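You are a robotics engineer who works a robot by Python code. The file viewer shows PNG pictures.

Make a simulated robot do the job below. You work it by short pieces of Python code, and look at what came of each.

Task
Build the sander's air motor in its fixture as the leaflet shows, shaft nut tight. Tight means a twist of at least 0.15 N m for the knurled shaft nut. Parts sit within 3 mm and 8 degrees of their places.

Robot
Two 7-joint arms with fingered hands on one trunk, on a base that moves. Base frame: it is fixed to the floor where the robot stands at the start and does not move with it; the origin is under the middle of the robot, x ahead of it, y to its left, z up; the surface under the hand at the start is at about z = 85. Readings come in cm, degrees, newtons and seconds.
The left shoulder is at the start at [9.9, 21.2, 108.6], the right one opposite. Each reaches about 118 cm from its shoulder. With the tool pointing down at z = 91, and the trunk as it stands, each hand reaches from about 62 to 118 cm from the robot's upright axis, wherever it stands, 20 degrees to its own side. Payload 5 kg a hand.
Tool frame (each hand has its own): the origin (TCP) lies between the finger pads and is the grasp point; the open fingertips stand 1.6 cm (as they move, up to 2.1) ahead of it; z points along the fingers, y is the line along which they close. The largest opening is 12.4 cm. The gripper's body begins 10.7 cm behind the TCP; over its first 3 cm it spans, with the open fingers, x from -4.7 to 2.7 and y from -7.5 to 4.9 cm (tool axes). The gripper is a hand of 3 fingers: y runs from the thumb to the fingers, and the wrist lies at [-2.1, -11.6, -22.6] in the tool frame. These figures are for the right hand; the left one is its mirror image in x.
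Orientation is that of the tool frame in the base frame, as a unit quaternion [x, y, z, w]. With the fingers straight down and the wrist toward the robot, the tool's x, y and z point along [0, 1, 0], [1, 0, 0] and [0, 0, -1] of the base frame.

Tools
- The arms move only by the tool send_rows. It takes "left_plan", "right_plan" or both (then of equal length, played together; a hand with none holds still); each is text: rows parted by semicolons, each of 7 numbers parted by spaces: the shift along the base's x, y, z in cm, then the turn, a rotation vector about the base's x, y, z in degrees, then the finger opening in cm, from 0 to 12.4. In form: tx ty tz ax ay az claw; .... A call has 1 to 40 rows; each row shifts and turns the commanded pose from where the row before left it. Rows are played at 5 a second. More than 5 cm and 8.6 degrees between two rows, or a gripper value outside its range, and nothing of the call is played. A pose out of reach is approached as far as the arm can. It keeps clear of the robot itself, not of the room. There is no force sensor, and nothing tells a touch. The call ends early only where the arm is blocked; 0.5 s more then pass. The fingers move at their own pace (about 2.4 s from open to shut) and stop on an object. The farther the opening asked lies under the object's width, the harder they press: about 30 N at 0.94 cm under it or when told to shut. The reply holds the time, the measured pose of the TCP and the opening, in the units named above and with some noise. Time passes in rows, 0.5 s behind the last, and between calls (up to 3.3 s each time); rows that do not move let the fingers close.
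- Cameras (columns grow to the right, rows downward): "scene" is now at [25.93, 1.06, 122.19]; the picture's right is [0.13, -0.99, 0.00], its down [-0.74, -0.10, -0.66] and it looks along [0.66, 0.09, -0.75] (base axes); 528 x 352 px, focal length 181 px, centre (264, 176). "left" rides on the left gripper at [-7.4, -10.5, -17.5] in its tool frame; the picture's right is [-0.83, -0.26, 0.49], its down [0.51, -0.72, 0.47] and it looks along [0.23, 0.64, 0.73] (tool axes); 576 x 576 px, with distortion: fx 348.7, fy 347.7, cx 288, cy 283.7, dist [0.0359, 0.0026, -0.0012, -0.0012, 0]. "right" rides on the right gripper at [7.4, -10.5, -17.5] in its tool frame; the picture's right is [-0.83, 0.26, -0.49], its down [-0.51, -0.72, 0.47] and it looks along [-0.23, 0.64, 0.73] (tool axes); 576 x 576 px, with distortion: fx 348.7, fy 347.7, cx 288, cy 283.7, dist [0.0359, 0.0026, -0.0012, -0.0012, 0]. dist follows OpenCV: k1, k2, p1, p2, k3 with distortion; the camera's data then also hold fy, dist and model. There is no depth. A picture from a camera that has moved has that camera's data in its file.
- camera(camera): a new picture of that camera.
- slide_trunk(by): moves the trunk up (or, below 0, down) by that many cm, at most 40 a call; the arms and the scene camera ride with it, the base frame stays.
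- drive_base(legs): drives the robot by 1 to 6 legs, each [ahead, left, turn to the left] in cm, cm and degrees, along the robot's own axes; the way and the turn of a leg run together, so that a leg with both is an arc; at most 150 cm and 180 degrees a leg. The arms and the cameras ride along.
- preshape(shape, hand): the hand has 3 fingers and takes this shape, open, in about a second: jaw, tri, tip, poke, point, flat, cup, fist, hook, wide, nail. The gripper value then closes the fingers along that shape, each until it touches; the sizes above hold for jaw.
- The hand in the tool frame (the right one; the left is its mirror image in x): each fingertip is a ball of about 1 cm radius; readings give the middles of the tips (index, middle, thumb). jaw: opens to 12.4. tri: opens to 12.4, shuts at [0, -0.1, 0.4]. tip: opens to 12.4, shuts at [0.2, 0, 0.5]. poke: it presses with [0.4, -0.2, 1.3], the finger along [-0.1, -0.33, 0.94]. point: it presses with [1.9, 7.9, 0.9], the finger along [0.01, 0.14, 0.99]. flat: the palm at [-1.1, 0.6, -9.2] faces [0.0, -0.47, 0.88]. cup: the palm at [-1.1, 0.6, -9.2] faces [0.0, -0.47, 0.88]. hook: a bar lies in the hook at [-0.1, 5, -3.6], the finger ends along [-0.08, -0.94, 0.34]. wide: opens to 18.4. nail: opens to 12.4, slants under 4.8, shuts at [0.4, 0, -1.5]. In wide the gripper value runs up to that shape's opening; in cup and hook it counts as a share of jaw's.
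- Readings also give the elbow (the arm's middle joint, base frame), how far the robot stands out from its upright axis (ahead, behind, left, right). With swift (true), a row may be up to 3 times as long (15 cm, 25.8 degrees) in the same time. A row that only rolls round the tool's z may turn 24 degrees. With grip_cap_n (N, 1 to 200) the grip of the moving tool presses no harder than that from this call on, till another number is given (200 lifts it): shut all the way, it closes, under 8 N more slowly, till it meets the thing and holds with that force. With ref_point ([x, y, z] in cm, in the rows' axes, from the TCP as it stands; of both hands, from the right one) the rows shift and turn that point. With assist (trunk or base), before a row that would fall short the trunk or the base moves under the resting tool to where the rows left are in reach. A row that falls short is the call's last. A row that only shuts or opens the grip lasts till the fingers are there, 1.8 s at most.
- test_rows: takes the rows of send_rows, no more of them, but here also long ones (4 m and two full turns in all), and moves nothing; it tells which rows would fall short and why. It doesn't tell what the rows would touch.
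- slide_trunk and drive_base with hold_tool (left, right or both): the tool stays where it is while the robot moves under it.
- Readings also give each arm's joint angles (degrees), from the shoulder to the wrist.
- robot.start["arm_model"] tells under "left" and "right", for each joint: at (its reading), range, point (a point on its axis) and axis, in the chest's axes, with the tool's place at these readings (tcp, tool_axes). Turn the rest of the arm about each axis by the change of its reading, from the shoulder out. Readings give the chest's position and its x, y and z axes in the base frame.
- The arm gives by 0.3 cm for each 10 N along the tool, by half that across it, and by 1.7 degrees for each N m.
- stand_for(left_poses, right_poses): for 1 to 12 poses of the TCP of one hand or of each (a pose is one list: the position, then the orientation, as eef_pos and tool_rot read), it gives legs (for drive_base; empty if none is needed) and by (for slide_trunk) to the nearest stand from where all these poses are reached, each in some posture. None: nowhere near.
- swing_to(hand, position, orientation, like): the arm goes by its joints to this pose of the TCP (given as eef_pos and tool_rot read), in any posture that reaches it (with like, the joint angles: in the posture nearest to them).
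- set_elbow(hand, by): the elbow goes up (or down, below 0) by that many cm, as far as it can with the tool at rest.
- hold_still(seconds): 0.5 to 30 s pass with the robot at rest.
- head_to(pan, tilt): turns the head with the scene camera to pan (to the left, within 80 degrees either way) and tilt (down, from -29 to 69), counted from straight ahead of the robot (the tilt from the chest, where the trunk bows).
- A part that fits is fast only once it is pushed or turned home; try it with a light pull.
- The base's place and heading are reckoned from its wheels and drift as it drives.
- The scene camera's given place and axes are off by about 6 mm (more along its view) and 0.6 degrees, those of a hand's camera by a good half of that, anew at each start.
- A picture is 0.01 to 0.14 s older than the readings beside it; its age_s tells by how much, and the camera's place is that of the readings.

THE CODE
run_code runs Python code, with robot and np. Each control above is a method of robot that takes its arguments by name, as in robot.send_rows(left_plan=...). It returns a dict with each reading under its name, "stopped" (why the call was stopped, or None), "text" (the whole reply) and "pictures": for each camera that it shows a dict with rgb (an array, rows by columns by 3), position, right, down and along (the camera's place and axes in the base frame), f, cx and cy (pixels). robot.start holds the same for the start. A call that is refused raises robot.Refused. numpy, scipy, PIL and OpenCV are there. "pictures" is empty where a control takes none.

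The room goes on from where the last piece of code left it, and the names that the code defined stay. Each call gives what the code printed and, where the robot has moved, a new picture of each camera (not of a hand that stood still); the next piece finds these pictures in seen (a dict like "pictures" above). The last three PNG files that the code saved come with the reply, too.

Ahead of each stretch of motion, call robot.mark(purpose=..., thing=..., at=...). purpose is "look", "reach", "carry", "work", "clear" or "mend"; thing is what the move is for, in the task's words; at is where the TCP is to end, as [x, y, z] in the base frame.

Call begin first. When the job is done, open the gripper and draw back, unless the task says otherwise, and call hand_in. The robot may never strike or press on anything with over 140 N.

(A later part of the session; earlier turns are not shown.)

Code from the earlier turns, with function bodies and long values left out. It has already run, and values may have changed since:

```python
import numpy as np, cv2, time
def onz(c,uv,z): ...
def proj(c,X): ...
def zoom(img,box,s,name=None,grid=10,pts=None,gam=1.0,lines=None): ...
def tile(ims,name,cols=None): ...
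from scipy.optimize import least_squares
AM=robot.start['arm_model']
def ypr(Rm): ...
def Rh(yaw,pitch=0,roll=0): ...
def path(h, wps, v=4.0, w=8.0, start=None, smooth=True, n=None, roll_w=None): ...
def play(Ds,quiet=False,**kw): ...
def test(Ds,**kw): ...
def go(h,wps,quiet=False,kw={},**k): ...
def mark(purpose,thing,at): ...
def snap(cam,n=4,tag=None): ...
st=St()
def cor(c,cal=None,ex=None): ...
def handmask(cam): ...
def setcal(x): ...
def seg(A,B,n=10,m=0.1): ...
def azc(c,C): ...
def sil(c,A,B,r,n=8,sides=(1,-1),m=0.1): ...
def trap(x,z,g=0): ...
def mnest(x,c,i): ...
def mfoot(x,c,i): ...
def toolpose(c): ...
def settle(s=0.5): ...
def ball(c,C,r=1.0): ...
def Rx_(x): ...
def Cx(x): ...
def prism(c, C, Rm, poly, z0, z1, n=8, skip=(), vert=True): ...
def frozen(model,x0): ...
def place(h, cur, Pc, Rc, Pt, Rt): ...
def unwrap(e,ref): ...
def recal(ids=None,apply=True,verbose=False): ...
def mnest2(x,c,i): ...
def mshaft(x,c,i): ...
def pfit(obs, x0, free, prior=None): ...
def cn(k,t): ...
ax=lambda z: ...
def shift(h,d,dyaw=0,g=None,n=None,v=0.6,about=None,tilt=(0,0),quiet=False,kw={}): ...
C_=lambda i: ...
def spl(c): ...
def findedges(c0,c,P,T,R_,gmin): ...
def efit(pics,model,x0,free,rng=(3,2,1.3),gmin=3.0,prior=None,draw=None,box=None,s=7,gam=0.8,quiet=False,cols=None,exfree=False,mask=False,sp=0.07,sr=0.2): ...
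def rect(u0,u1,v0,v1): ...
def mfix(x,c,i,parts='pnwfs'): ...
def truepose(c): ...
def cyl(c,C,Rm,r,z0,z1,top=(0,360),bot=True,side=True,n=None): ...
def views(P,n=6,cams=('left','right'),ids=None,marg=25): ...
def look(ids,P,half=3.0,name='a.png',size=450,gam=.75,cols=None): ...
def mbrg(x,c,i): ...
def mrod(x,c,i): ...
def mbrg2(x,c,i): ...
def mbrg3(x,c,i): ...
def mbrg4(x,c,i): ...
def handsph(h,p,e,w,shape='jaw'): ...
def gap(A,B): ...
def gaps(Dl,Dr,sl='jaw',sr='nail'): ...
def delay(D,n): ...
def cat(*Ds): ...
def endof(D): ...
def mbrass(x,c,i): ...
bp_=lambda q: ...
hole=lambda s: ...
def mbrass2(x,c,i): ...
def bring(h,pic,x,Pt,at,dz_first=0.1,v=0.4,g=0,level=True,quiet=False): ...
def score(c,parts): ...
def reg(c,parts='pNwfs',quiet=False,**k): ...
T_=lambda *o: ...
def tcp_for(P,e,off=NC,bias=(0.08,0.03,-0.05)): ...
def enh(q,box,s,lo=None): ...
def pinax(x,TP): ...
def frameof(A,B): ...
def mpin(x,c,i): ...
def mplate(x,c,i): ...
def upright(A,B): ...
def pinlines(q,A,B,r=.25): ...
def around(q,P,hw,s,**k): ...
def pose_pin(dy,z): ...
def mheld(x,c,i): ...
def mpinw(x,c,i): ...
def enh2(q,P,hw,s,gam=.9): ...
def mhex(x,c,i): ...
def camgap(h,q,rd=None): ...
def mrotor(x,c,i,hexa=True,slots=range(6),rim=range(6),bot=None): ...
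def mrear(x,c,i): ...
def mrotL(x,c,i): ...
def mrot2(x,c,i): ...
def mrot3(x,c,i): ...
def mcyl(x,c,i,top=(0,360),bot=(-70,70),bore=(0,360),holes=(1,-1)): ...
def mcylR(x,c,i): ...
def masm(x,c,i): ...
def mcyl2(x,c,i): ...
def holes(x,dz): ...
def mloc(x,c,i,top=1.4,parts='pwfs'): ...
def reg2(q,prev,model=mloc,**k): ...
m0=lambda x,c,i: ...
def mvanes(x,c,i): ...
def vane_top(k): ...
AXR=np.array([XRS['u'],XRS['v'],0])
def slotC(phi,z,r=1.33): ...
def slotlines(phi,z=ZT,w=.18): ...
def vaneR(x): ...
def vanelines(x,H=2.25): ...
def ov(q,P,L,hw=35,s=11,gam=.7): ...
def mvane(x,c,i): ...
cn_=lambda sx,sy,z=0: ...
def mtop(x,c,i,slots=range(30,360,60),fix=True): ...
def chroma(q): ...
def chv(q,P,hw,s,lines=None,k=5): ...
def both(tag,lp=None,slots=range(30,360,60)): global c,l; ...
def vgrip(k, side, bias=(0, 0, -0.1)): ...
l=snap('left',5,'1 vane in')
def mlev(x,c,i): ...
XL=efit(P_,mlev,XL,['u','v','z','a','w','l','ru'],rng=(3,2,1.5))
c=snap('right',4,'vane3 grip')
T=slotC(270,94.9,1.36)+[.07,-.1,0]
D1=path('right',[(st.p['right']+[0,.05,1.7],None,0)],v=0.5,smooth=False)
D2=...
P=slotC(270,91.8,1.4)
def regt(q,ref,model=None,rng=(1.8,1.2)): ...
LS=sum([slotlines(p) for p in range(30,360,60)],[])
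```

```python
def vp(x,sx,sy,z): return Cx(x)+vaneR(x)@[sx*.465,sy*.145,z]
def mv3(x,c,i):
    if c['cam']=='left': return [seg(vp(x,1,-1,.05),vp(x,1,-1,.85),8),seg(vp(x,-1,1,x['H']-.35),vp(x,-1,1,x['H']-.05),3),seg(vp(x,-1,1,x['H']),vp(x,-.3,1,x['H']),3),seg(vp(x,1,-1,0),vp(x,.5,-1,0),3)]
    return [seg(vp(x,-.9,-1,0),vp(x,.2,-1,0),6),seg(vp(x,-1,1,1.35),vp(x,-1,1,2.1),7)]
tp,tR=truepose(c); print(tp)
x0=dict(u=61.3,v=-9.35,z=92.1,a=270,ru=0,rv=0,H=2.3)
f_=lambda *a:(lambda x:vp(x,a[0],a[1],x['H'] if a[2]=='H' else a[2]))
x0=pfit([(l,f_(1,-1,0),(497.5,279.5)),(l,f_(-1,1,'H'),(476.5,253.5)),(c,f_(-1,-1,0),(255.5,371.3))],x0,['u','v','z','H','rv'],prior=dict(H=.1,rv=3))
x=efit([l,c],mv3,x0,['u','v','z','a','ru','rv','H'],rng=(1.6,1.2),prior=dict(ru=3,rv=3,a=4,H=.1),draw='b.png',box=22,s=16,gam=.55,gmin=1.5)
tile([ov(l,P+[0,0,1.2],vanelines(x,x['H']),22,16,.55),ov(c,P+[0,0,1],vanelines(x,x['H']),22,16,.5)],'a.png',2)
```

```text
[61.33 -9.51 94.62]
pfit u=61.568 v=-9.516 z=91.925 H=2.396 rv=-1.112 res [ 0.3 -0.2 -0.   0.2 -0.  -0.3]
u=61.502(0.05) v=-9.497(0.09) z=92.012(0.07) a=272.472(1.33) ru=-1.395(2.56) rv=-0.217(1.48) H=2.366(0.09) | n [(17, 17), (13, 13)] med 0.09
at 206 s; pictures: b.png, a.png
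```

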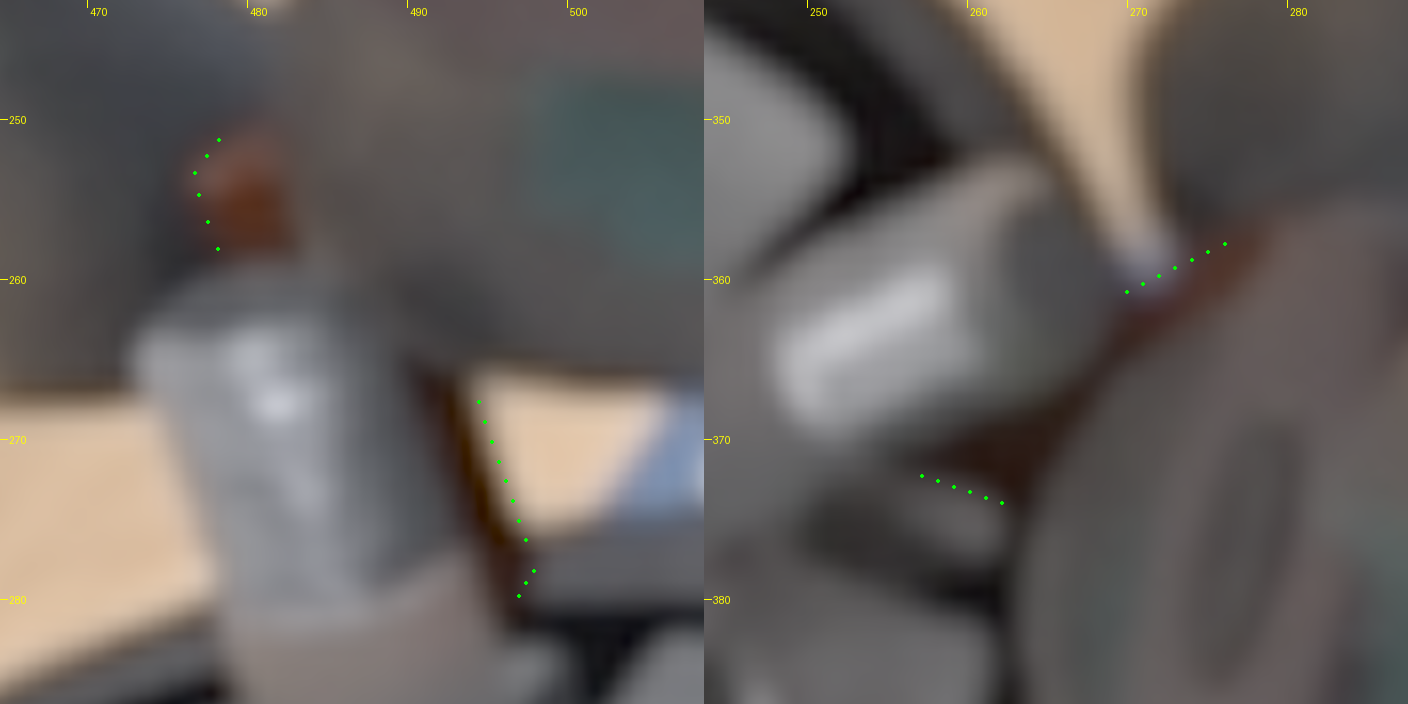

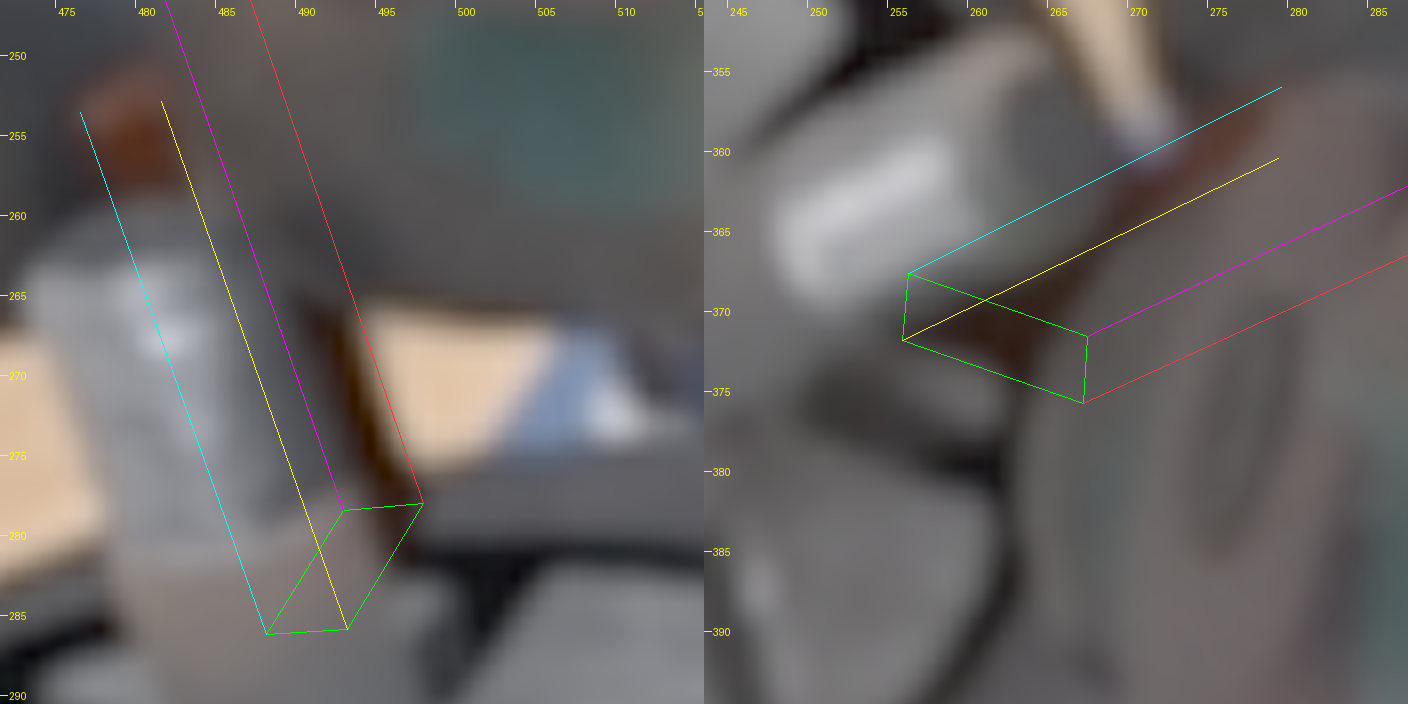

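```python
cur=np.array([61.45,-9.42,92.07]); tgt=slotC(270,91.97,1.36); d=tgt-cur; print(d)
shift('right',d,-1.5,about=cur-[.17,-.13,0],n=2,quiet=True)
def both(tag):
    global l,c
    l=snap('left',5,tag); c=snap('right',5,tag)
    regt(l,st.pics[114]); reg(c,'pNwfs',quiet=True)
    efit([c],mtop,{},[],exfree=True,mask=True,rng=(2.2,1.6,1.1),sp=.1,quiet=True)
    a,b=truepose(c); print(c['id'],c['cam'],'true',a,'true-cmd',a-c['cp'],ypr(b)-ypr(Rh(*c['ce'])))
both('vane3 mouth')
x1=dict(x); x1.update(u=tgt[0],v=tgt[1],z=tgt[2],a=271,H=2.35)
tile([ov(l,P+[0,0,1.0],[],22,16,.55),ov(c,P+[0,0,.6],[],22,16,.5),ov(l,P+[0,0,1.0],vanelines(x1,2.35)+slotlines(270),22,16,.55),ov(c,P+[0,0,.6],vanelines(x1,2.35)+slotlines(270),22,16,.5)],'a.png',2)
```

```text
[-0.37  0.14 -0.1 ]
132 left true-cmd [ 0.12 -0.13 -0.15] [-0.29  0.02  0.32] trk med 0.45
133 right true [60.91 -9.33 94.64] true-cmd [ 0.13 -0.09 -0.16] [-0.14 -0.11  0.16]
at 207 s; pictures: scene, right, a.png
```

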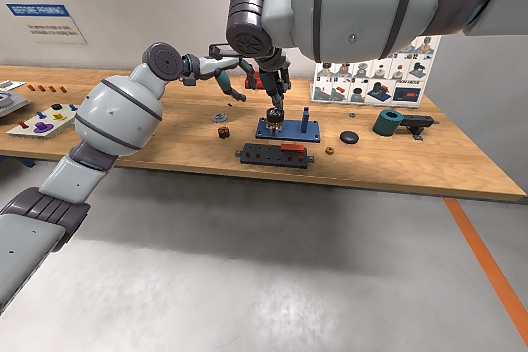

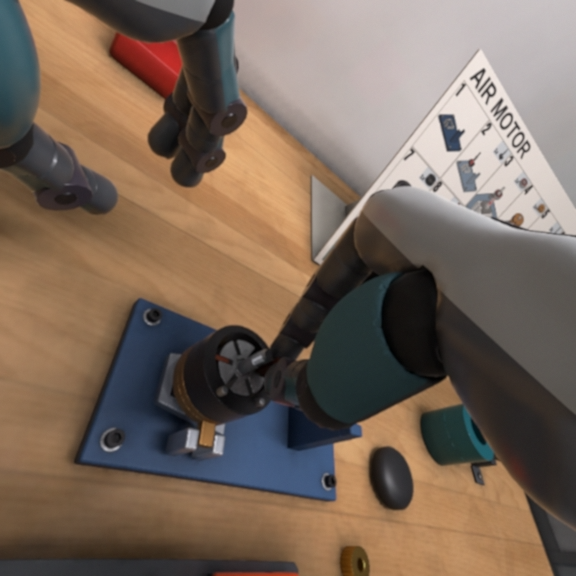

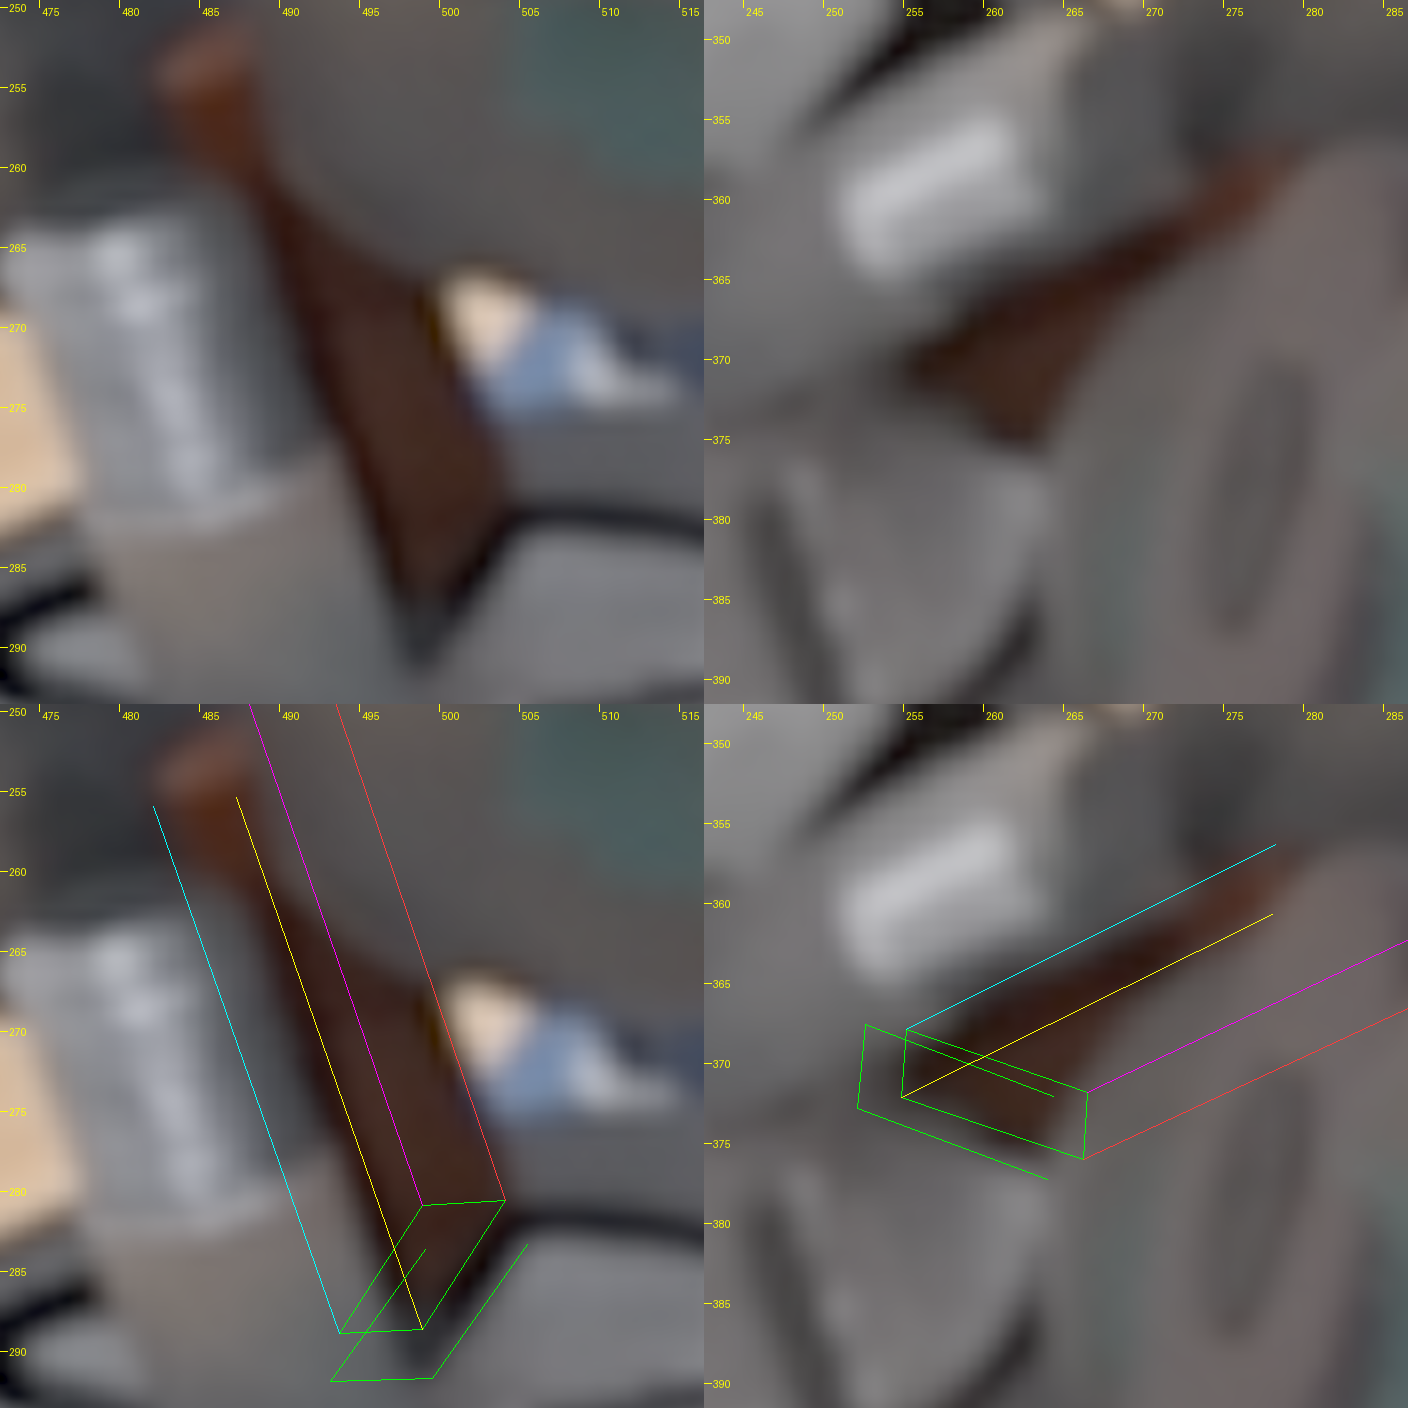

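```python
x1['z']+=.05
x=efit([l,c],mv3,x1,['u','v','z','a','ru','rv','H'],rng=(1.6,1.2),prior=dict(ru=3,rv=3,a=4,H=.03,v=.1),gmin=1.5)
du=np.clip(AXR[0]-x['u'],-.05,.05)*.6
p=st.p['right'].copy()
go('right',[(p+[du,0,-.75],None,0)],n=4,smooth=False)
both('vane3 in')
tile([ov(l,P+[0,0,.8],[],22,16,.55),ov(c,P+[0,0,.6],[],22,16,.5)],'a.png',2)
```

```text
u=60.933(0.03) v=-9.191(0.06) z=92.102(0.05) a=275.949(1.66) ru=-1.358(1.73) rv=2.255(0.94) H=2.358(0.04) | n [(17, 17), (13, 13)] med 0.15 
t 208.3 chest [-6.05, -15.45, 110.56]
right cmd [60.81 -9.24 94.05] [-12.  -6. -12.] g0.00 | dp [-0.03 -0.05  0.05] dr [-0.09 -0.1  -0.18] w 0.09 q [141.4, 19.0, -101.8, 100.1, 60.7, -93.4, 89.2] tips [[0.42, 0.89, 0.59], [-1.3, -0.39, -6.58], [-0.12, -1.01, 0.25]]
134 left true-cmd [ 0.11 -0.13 -0.13] [-0.23  0.12  0.31] trk med 0.47
135 right true [60.81 -9.36 93.98] true-cmd [-0.   -0.12 -0.07] [-0.19 -0.02  0.12]
at 208 s; pictures: scene, right, a.png
```

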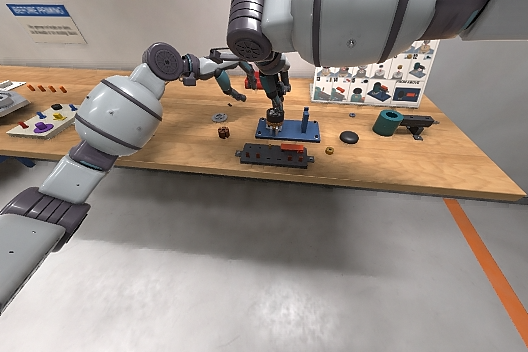

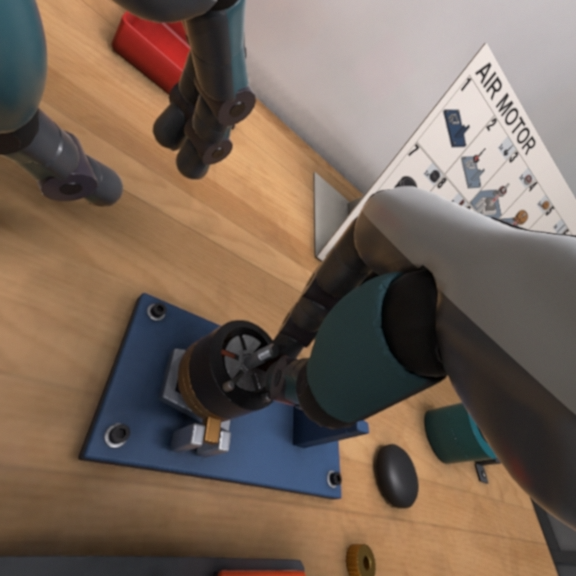

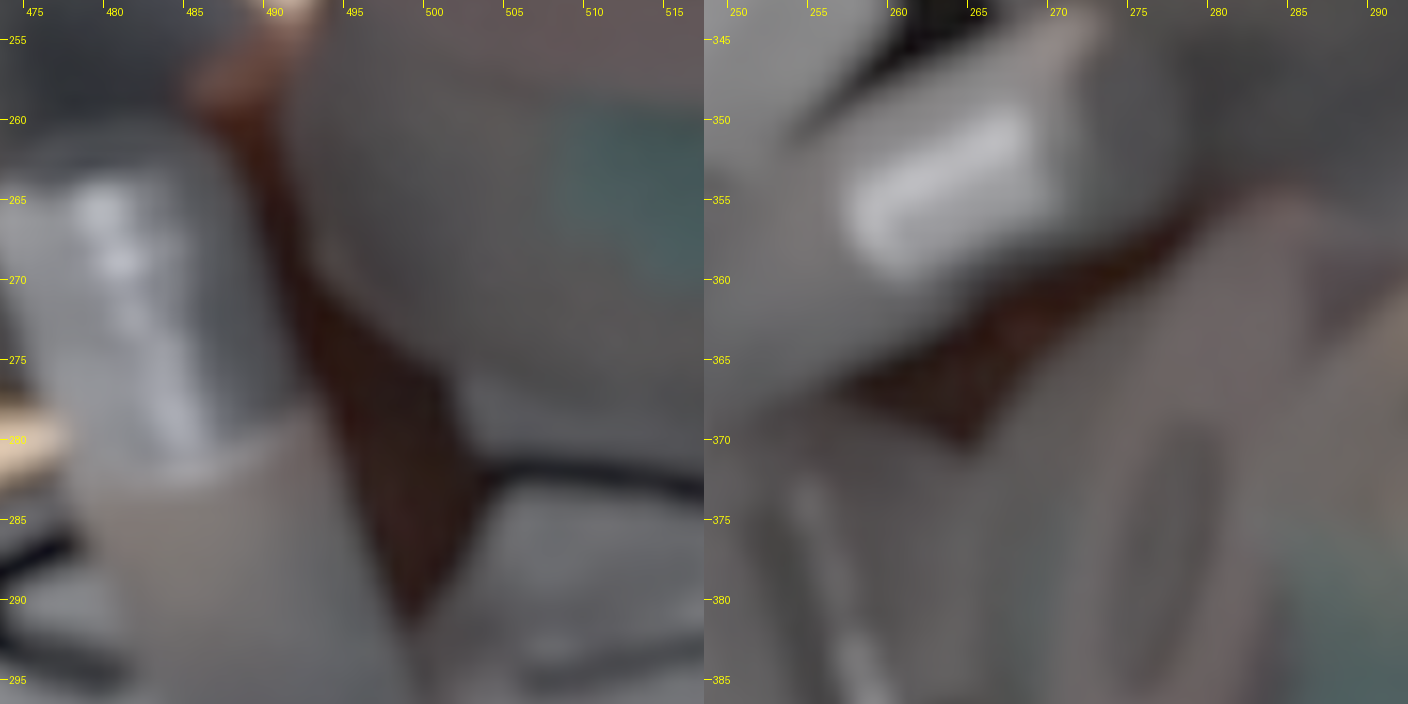

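```python
def mv3b(x,c,i):
    if c['cam']=='left': return [seg(vp(x,1,-1,.05),vp(x,1,-1,.45),5),seg(vp(x,-1,1,x['H']),vp(x,0,1,x['H']),4),seg(vp(x,-1,1,x['H']),vp(x,-1,-1,x['H']),2,.3),seg(vp(x,.9,-1,0),vp(x,-.9,-1,0),9)]
    return [seg(vp(x,-.9,-1,0),vp(x,.3,-1,0),6)]
x0=dict(x); x0.update(z=91.8,ru=0,rv=0)
x0=pfit([(l,f_(1,-1,0),(503.8,282.3)),(l,f_(-1,-1,0),(499.3,292.5)),(l,f_(-1,1,'H'),(484.8,258.7))],x0,['u','v','a','ru','rv'],prior=dict(ru=5,rv=5))
x2=efit([l,c],mv3b,x0,['u','v','a','ru','rv'],rng=(1.3,1.0),prior=dict(ru=3,rv=3),gmin=1.5)
for k in [(1,-1),(1,1),(-1,-1),(-1,1)]: print(k,vp(x0,*k,0)-AXR,vp(x2,*k,0)-AXR)
tile([ov(l,P+[0,0,1.0],vanelines(x2,2.35)+slotlines(270),24,15,.5),ov(c,P+[0,0,.6],vanelines(x2,2.35)+slotlines(270),24,15,.5),chv(l,P+[0,0,1.0],24,15,slotlines(270),k=9),chv(c,P+[0,0,.6],24,15,slotlines(270),k=9)],'a.png',2)
```

```text
pfit u=61.130 v=-9.283 a=272.595 ru=-2.918 rv=-4.051 res [ 0.1  0.7 -0.  -1.  -0.   0.3]
u=61.042(0.01) v=-9.111(0.05) a=269.362(1.62) ru=-0.462(0.95) rv=-2.461(0.48) | n [(20, 20), (6, 6)] med 0.06 
(1, -1) [-0.08 -1.83 91.82] [-0.19 -1.66 91.8 ]
(1, 1) [ 0.21 -1.82 91.84] [ 0.1  -1.66 91.81]
(-1, -1) [-0.12 -0.91 91.76] [-0.18 -0.73 91.79]
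(-1, 1) [ 0.17 -0.89 91.78] [ 0.11 -0.73 91.8 ]
at 208 s; pictures: a.png
```

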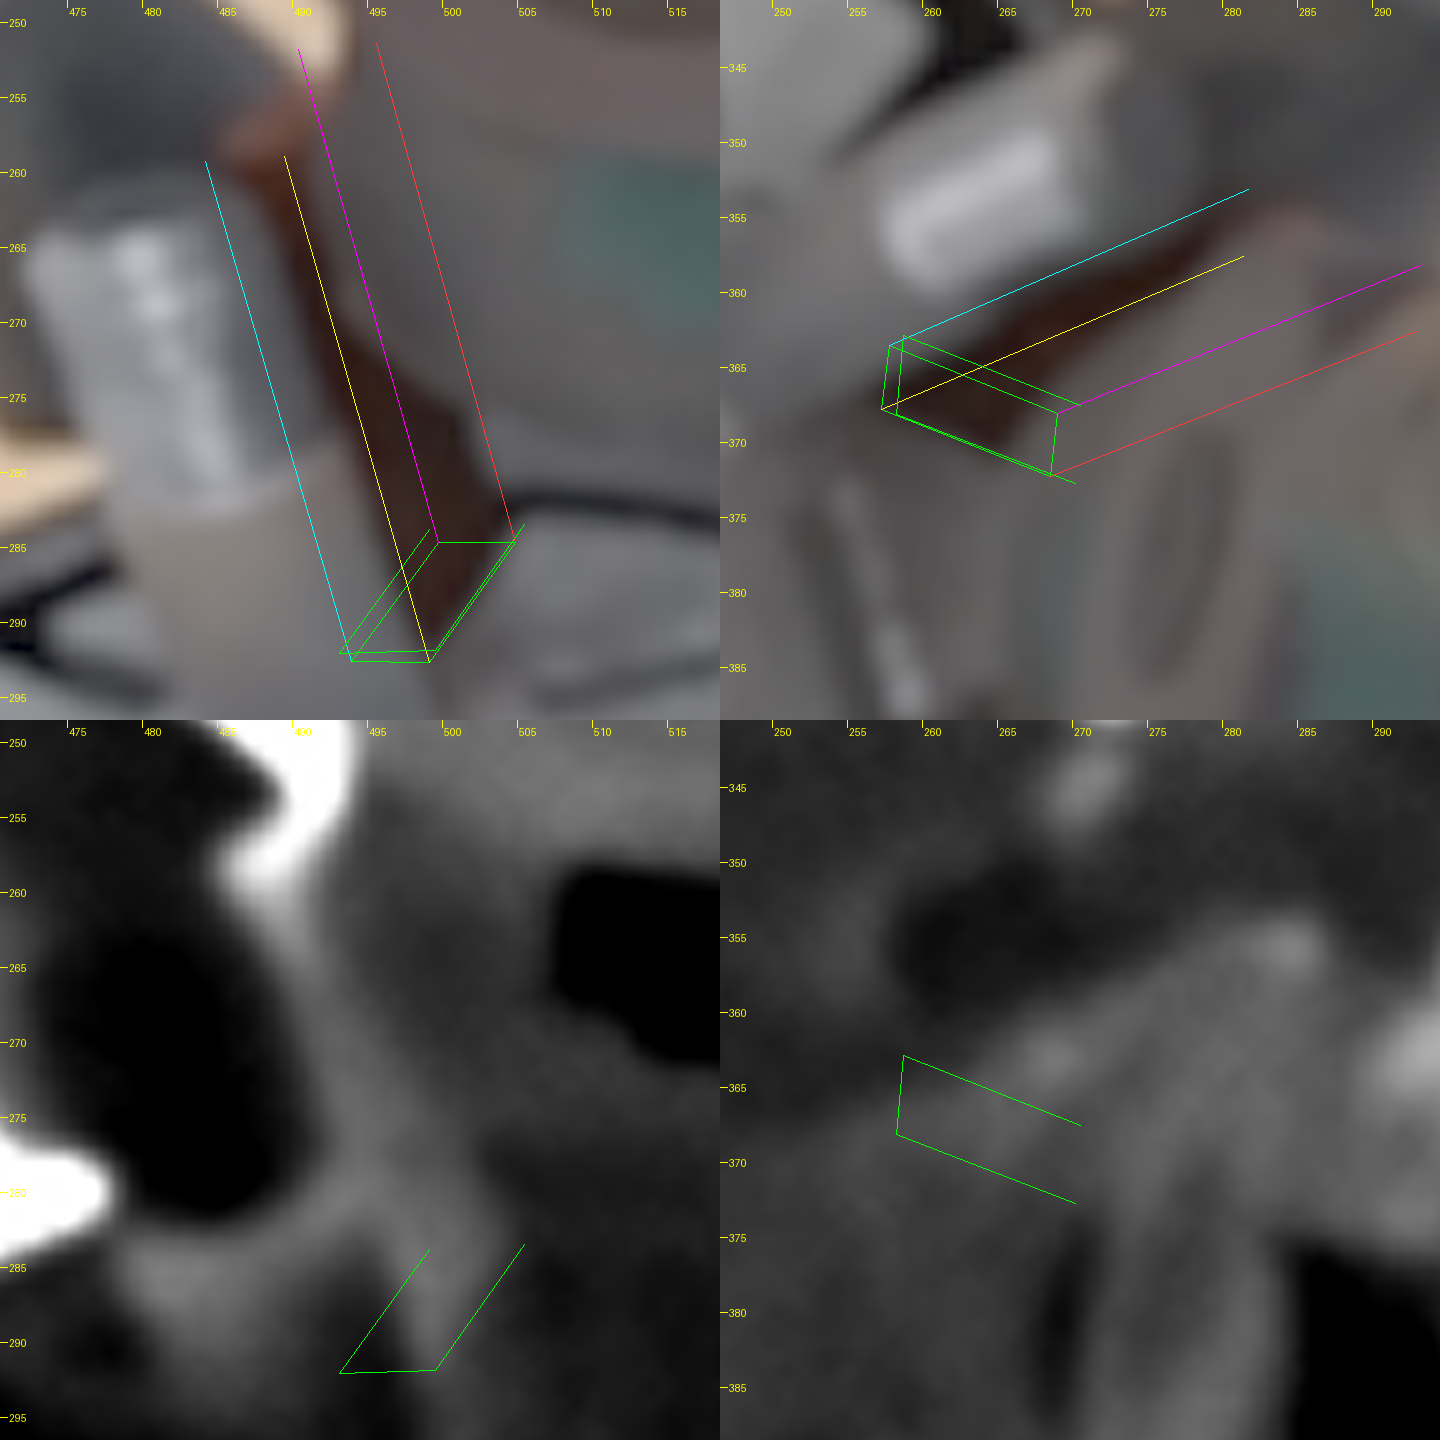

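```python
p=st.p['right'].copy()
D=path('right',[(p+[.02,-.03,.25],None,0)],n=1)
D=cat(D,path('right',[(p+[.09,-.25,.25],None,0)],n=1,start=endof(D)))
D=cat(D,path('right',[(p+[.09,-.25,-.22],None,0)],n=3,smooth=False,start=endof(D)))
play({'right':D})
both('vane3 in2')
tile([ov(l,P+[0,0,.8],[],24,15,.5),ov(c,P+[0,0,.6],[],24,15,.5),ov(l,P+[0,0,.8],slotlines(270),24,15,.5),ov(c,P+[0,0,.6],slotlines(270),24,15,.5)],'a.png',2)
```

```text
t 209.7 chest [-6.03, -15.44, 110.55]
right cmd [60.9  -9.49 93.83] [-12.  -6. -12.] g0.00 | dp [-0.05 -0.07 -0.11] dr [-0.09 -0.1  -0.18] w 0.0 q [141.2, 19.3, -101.8, 100.1, 60.4, -93.3, 89.1] tips [[0.32, 0.87, 0.49], [-1.29, -0.39, -6.51], [-0.02, -1.05, 0.41]]
136 left true-cmd [ 0.12 -0.13 -0.14] [-0.28  0.09  0.32] trk med 0.54
137 right true [60.94 -9.58 93.71] true-cmd [ 0.04 -0.09 -0.12] [-0.17 -0.    0.11]
at 210 s; pictures: scene, a.png
```

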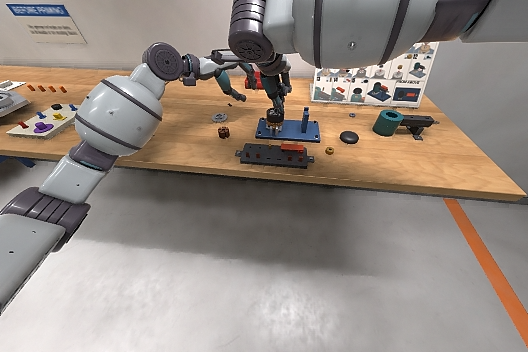

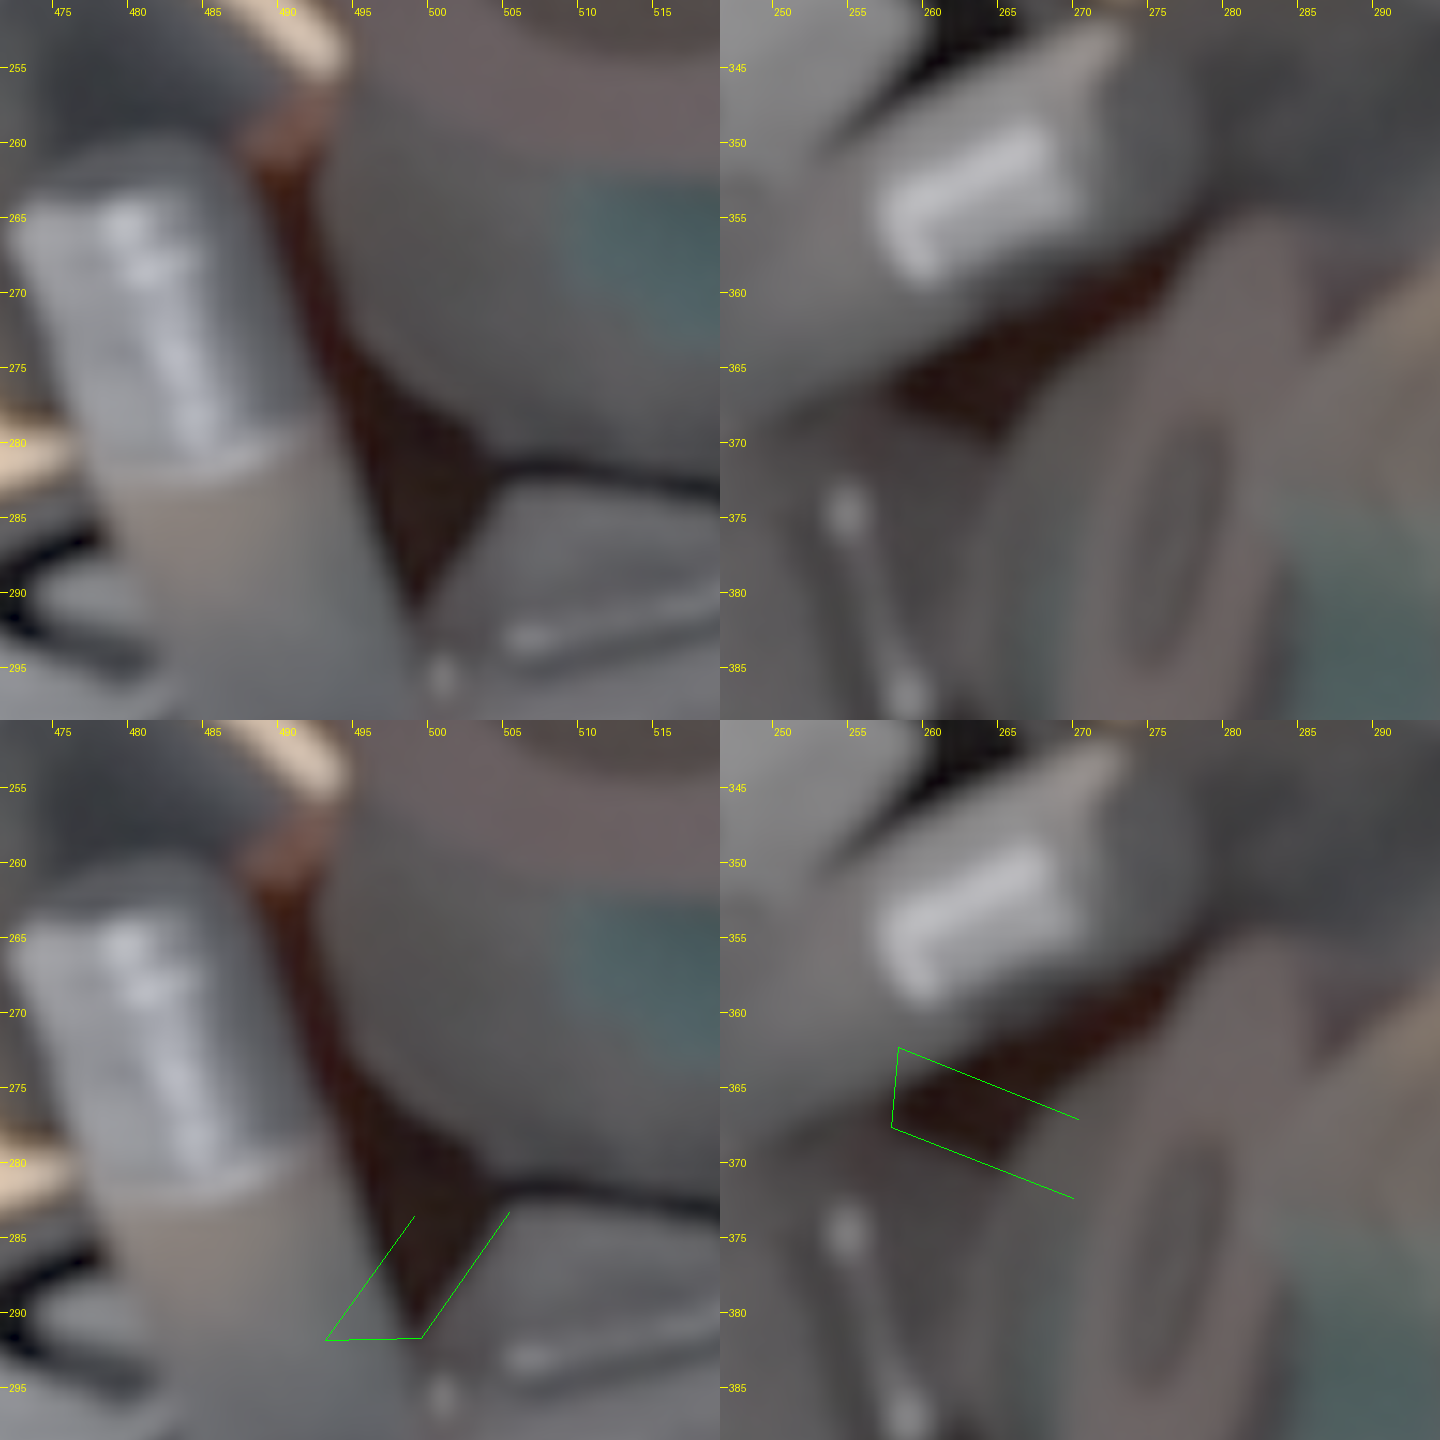

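```python
Ptop=onz(cor(st.pics[134]),(484.8,258.7),94.14); dd=truepose(c)[0]-truepose(st.pics[135])[0]
print('pred top',proj(cor(l),Ptop+dd),'seen (487,261)')
go('right',[(None,None,0.9)],n=1)
both('vane3 released')
tile([ov(l,P+[0,0,.8],[],30,12,.5),ov(c,P+[0,0,.6],[],30,12,.5)],'a.png',2)
```

```text
pred top [[485.33 260.82]] seen (487,261)
t 211.2 chest [-6.03, -15.43, 110.55]
right cmd [60.9  -9.49 93.83] [-12.  -6. -12.] g0.90 | dp [-0.1  -0.08 -0.08] dr [ 0.07 -0.14 -0.17] w 0.83 q [141.2, 19.3, -101.8, 100.3, 60.4, -93.4, 89.2] tips [[0.23, 1.24, 0.45], [-1.29, -0.39, -6.51], [0.03, -1.43, 0.3]]
138 left true-cmd [ 0.23 -0.2  -0.25] [-0.02  0.32  0.16] trk med 0.74
139 right true [60.92 -9.53 93.8 ] true-cmd [ 0.02 -0.05 -0.03] [-0.16  0.08 -0.24]
at 211 s; pictures: scene, right, a.png
```

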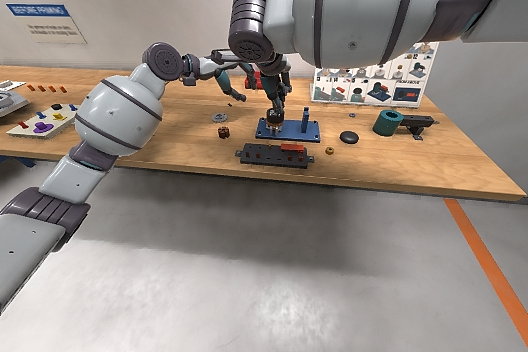

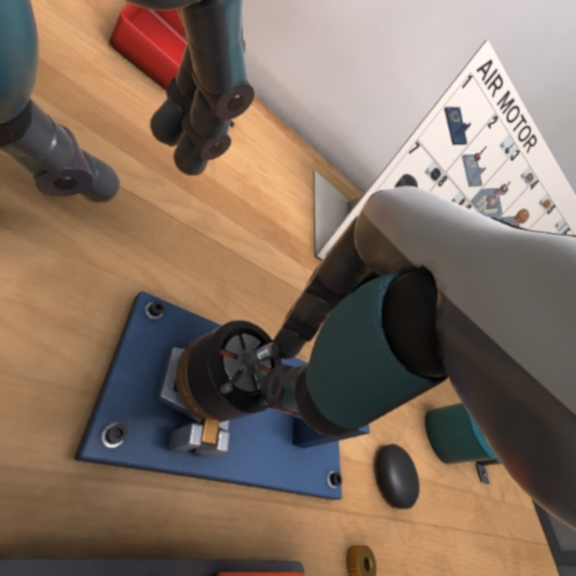

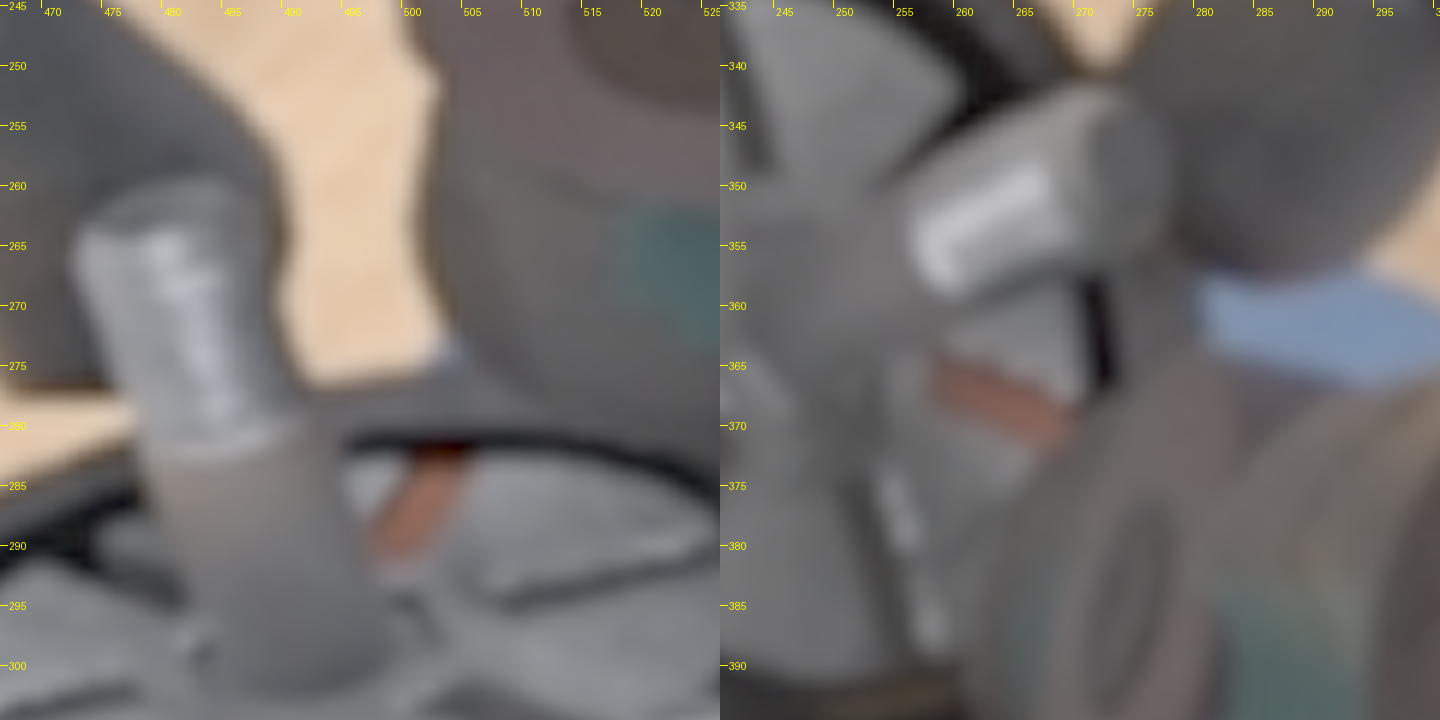

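```python
eV=np.array([-11,-6,-12])
def vg(k,side): return vane_top(k)+[0.0,-0.08+side*0.13,0.12]
p=vg(4,1)-np.array([0,0.08,0.1]); print(p)
q=st.p['right']
mark('reach','vane',p)
D=path('right',[(q+[0,-.25,1.6],None,1.3),(q+[-3,-1,2.6],None,1.3),((50,-12.5,94),eV,1.3),(p+[.4,.1,3.4],eV,1.3),(p+[0,0,1.8],eV,1.3)],v=2.8)
D=cat(D,path('right',[(p,eV,1.3)],v=.7,smooth=False,start=endof(D)))
print(test({'right':D})[:200])
play({'right':D})
c=snap('right',4,'vane4 at'); reg(c,'pNwfst')
l=snap('left',5,'2 vanes in'); regt(l,st.pics[114])
tp,tR=truepose(c); print('tcp',tp,'want',vg(4,1))
tile([enh2(c,vane_top(4),40,9),ov(l,AXR+[0,0,91.8],slotlines(90)+slotlines(270),45,8)],'a.png')
```

```text
[ 45.36 -13.55  87.77]
every row is in reach
right fingertips at the last pose, as now bent (base frame): [[48.6, 3.2, 87.3], [46.2, 2.7, 94.3], [45.9, 2.5, 87.3]]
t 214.2 chest [-5.71, -15.33, 109.58]
right cmd [ 45.36 -13.55  87.77] [-11.  -6. -12.] g1.30 | dp [0.04 0.15 0.26] dr [-0.13  0.25 -0.32] w 1.27 q [140.7, 25.8, -103.3, 125.4, 59.8, -101.7, 105.5] tips [[0.17, 1.57, 0.49], [-1.24, -0.42, -5.72], [-0.09, -1.59, 0.29]]
reg 140 right score 97 true-cmd [ 0.06 -0.06  0.28] [-0.15  0.36 -0.05]
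141 left true-cmd [ 0.09 -0.11 -0.06] [-0.3  -0.06  0.27] trk med 0.13
tcp [ 45.43 -13.61  88.04] want [ 45.36 -13.47  87.87]
at 214 s; pictures: scene, right, a.png
```

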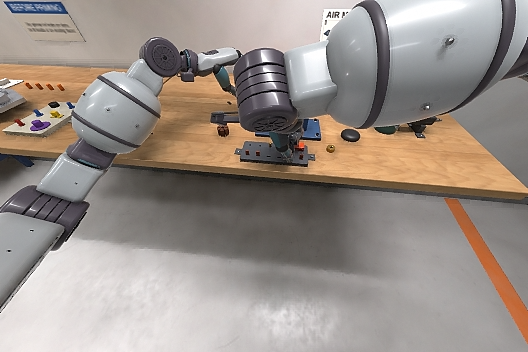

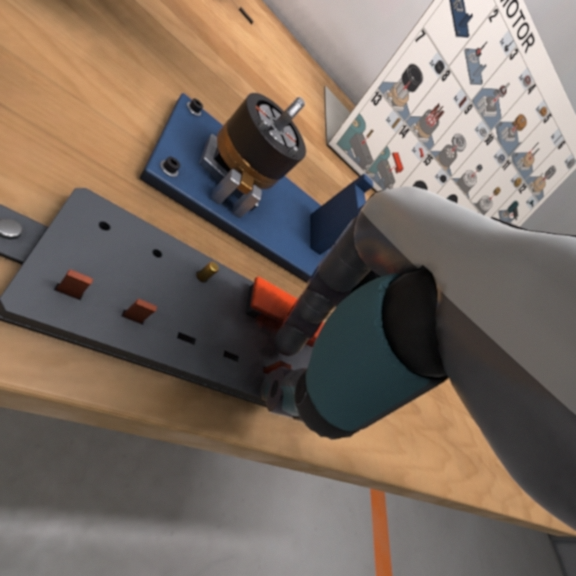

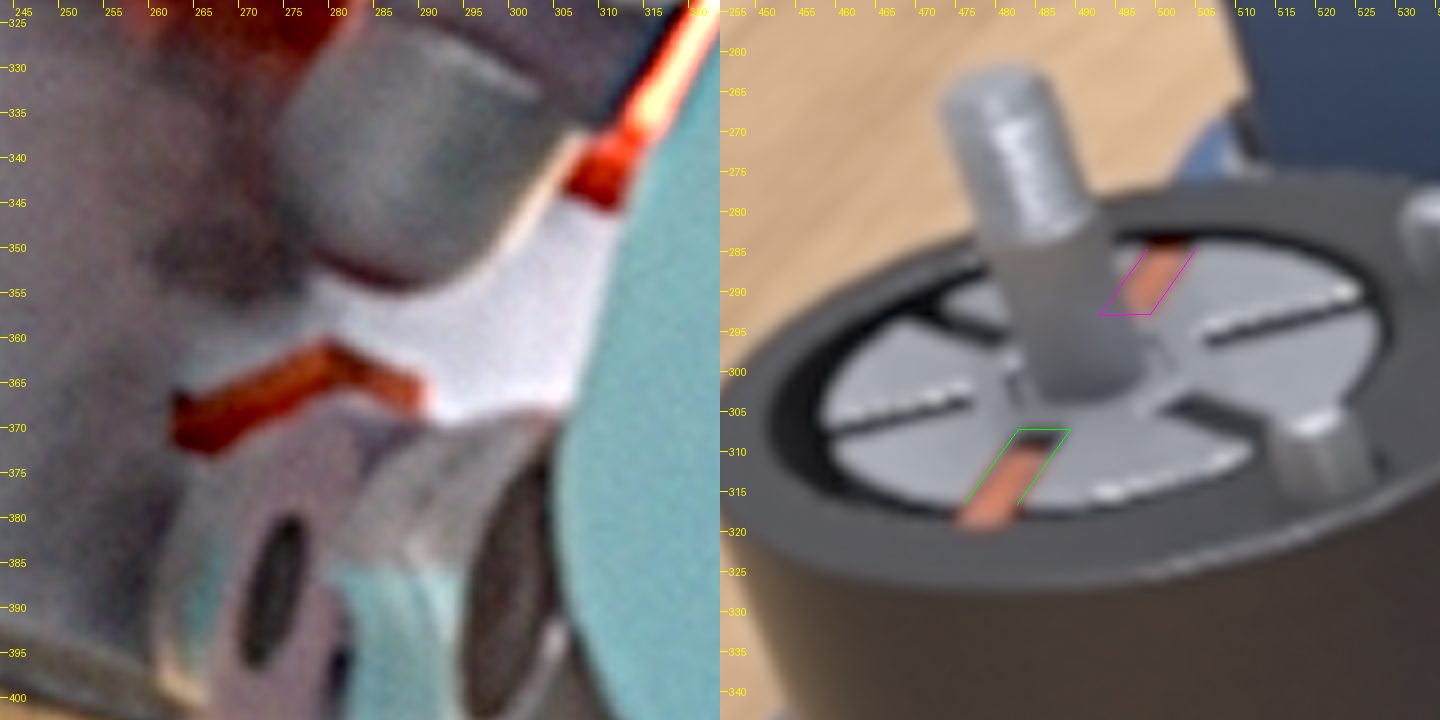

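```python
p=st.p['right']+[-.04,.12,-.3]
D=path('right',[(p,None,1.3)],n=1); D=cat(D,path('right',[(None,None,0)],n=1,start=endof(D)))
play({'right':D},grip_cap_n=7)
c=snap('right',4,'vane4 grip'); reg(c,'pNwfst')
tp,tR=truepose(c); print('tcp',tp,'rel',tp-vane_top(4))
tile([enh2(c,vane_top(4),40,9),around(c,vane_top(4),40,9,gam=.6)],'a.png')
```

```text
t 215.6 chest [-5.76, -15.34, 109.58]
right cmd [ 45.32 -13.43  87.47] [-11.  -6. -12.] g0.00 | dp [-0.17  0.1   0.61] dr [-0.03  0.31 -0.32] w 0.0 q [140.6, 25.7, -103.2, 125.5, 59.9, -101.8, 105.7] tips [[0.24, 0.8, 0.46], [-1.31, -0.39, -5.83], [-0.12, -1.16, 0.39]]
reg 142 right score 113 true-cmd [-0.11  0.14  0.51] [-0.26  0.45 -0.04]
tcp [ 45.21 -13.29  87.98] rel [-0.15  0.23  0.23]
at 216 s; pictures: scene, right, a.png
```

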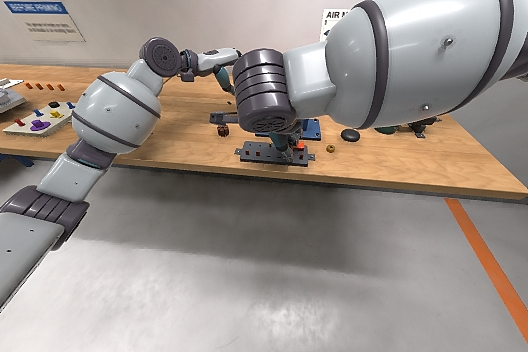

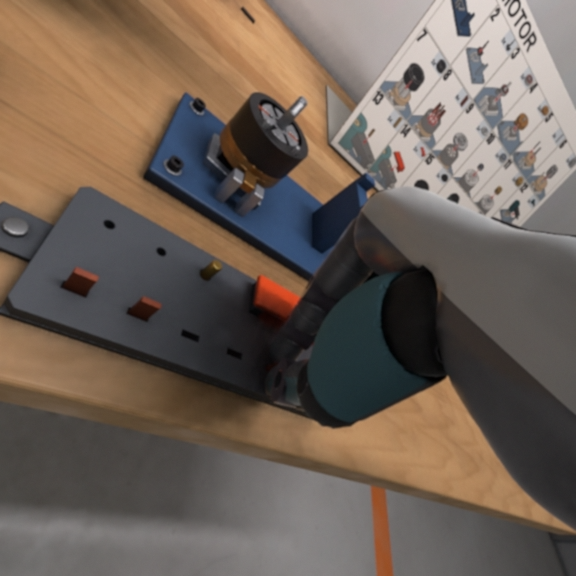

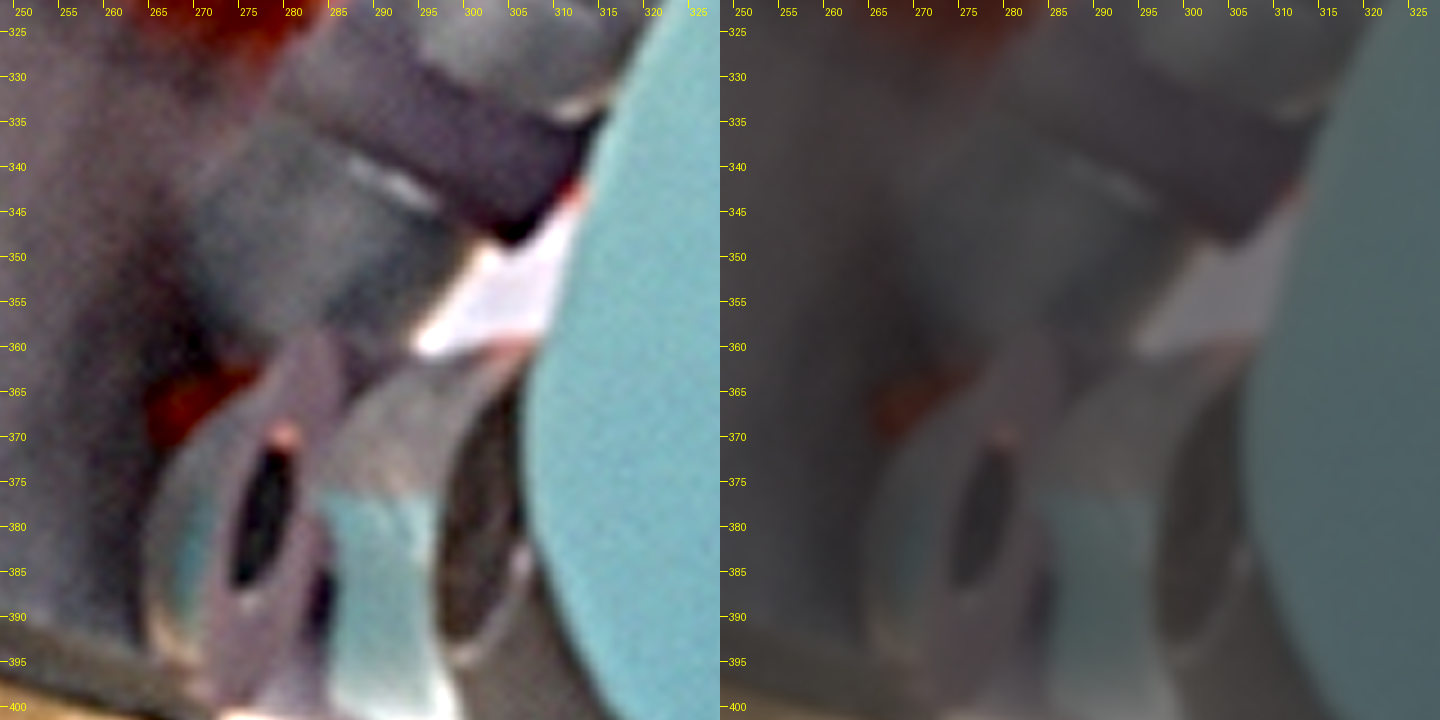

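```python
def levlines(x):
    C=Cx(x);Rm=Rx_(x);V=[C+Rm@np.r_[q,0] for q in rect(-x['w']/2,x['w']/2,-x['l']/2,x['l']/2)];return [np.array([a+(b-a)*t for t in np.linspace(0,1,8)]) for a,b in zip(V,V[1:]+V[:1])]
s=snap('scene',6)
ims=[ov(st.pics[i],(47.5,-12,87),levlines(XL),80,4,.6) for i in (126,140,142)]
uv=proj(s,(45.5,-13.5,88))[0]
ims.append(zoom(s,(uv[0]-32,uv[1]-32,uv[0]+32,uv[1]+32),10,gam=.7))
tile(ims,'a.png',2)
```

```text
at 216 s; pictures: a.png
```

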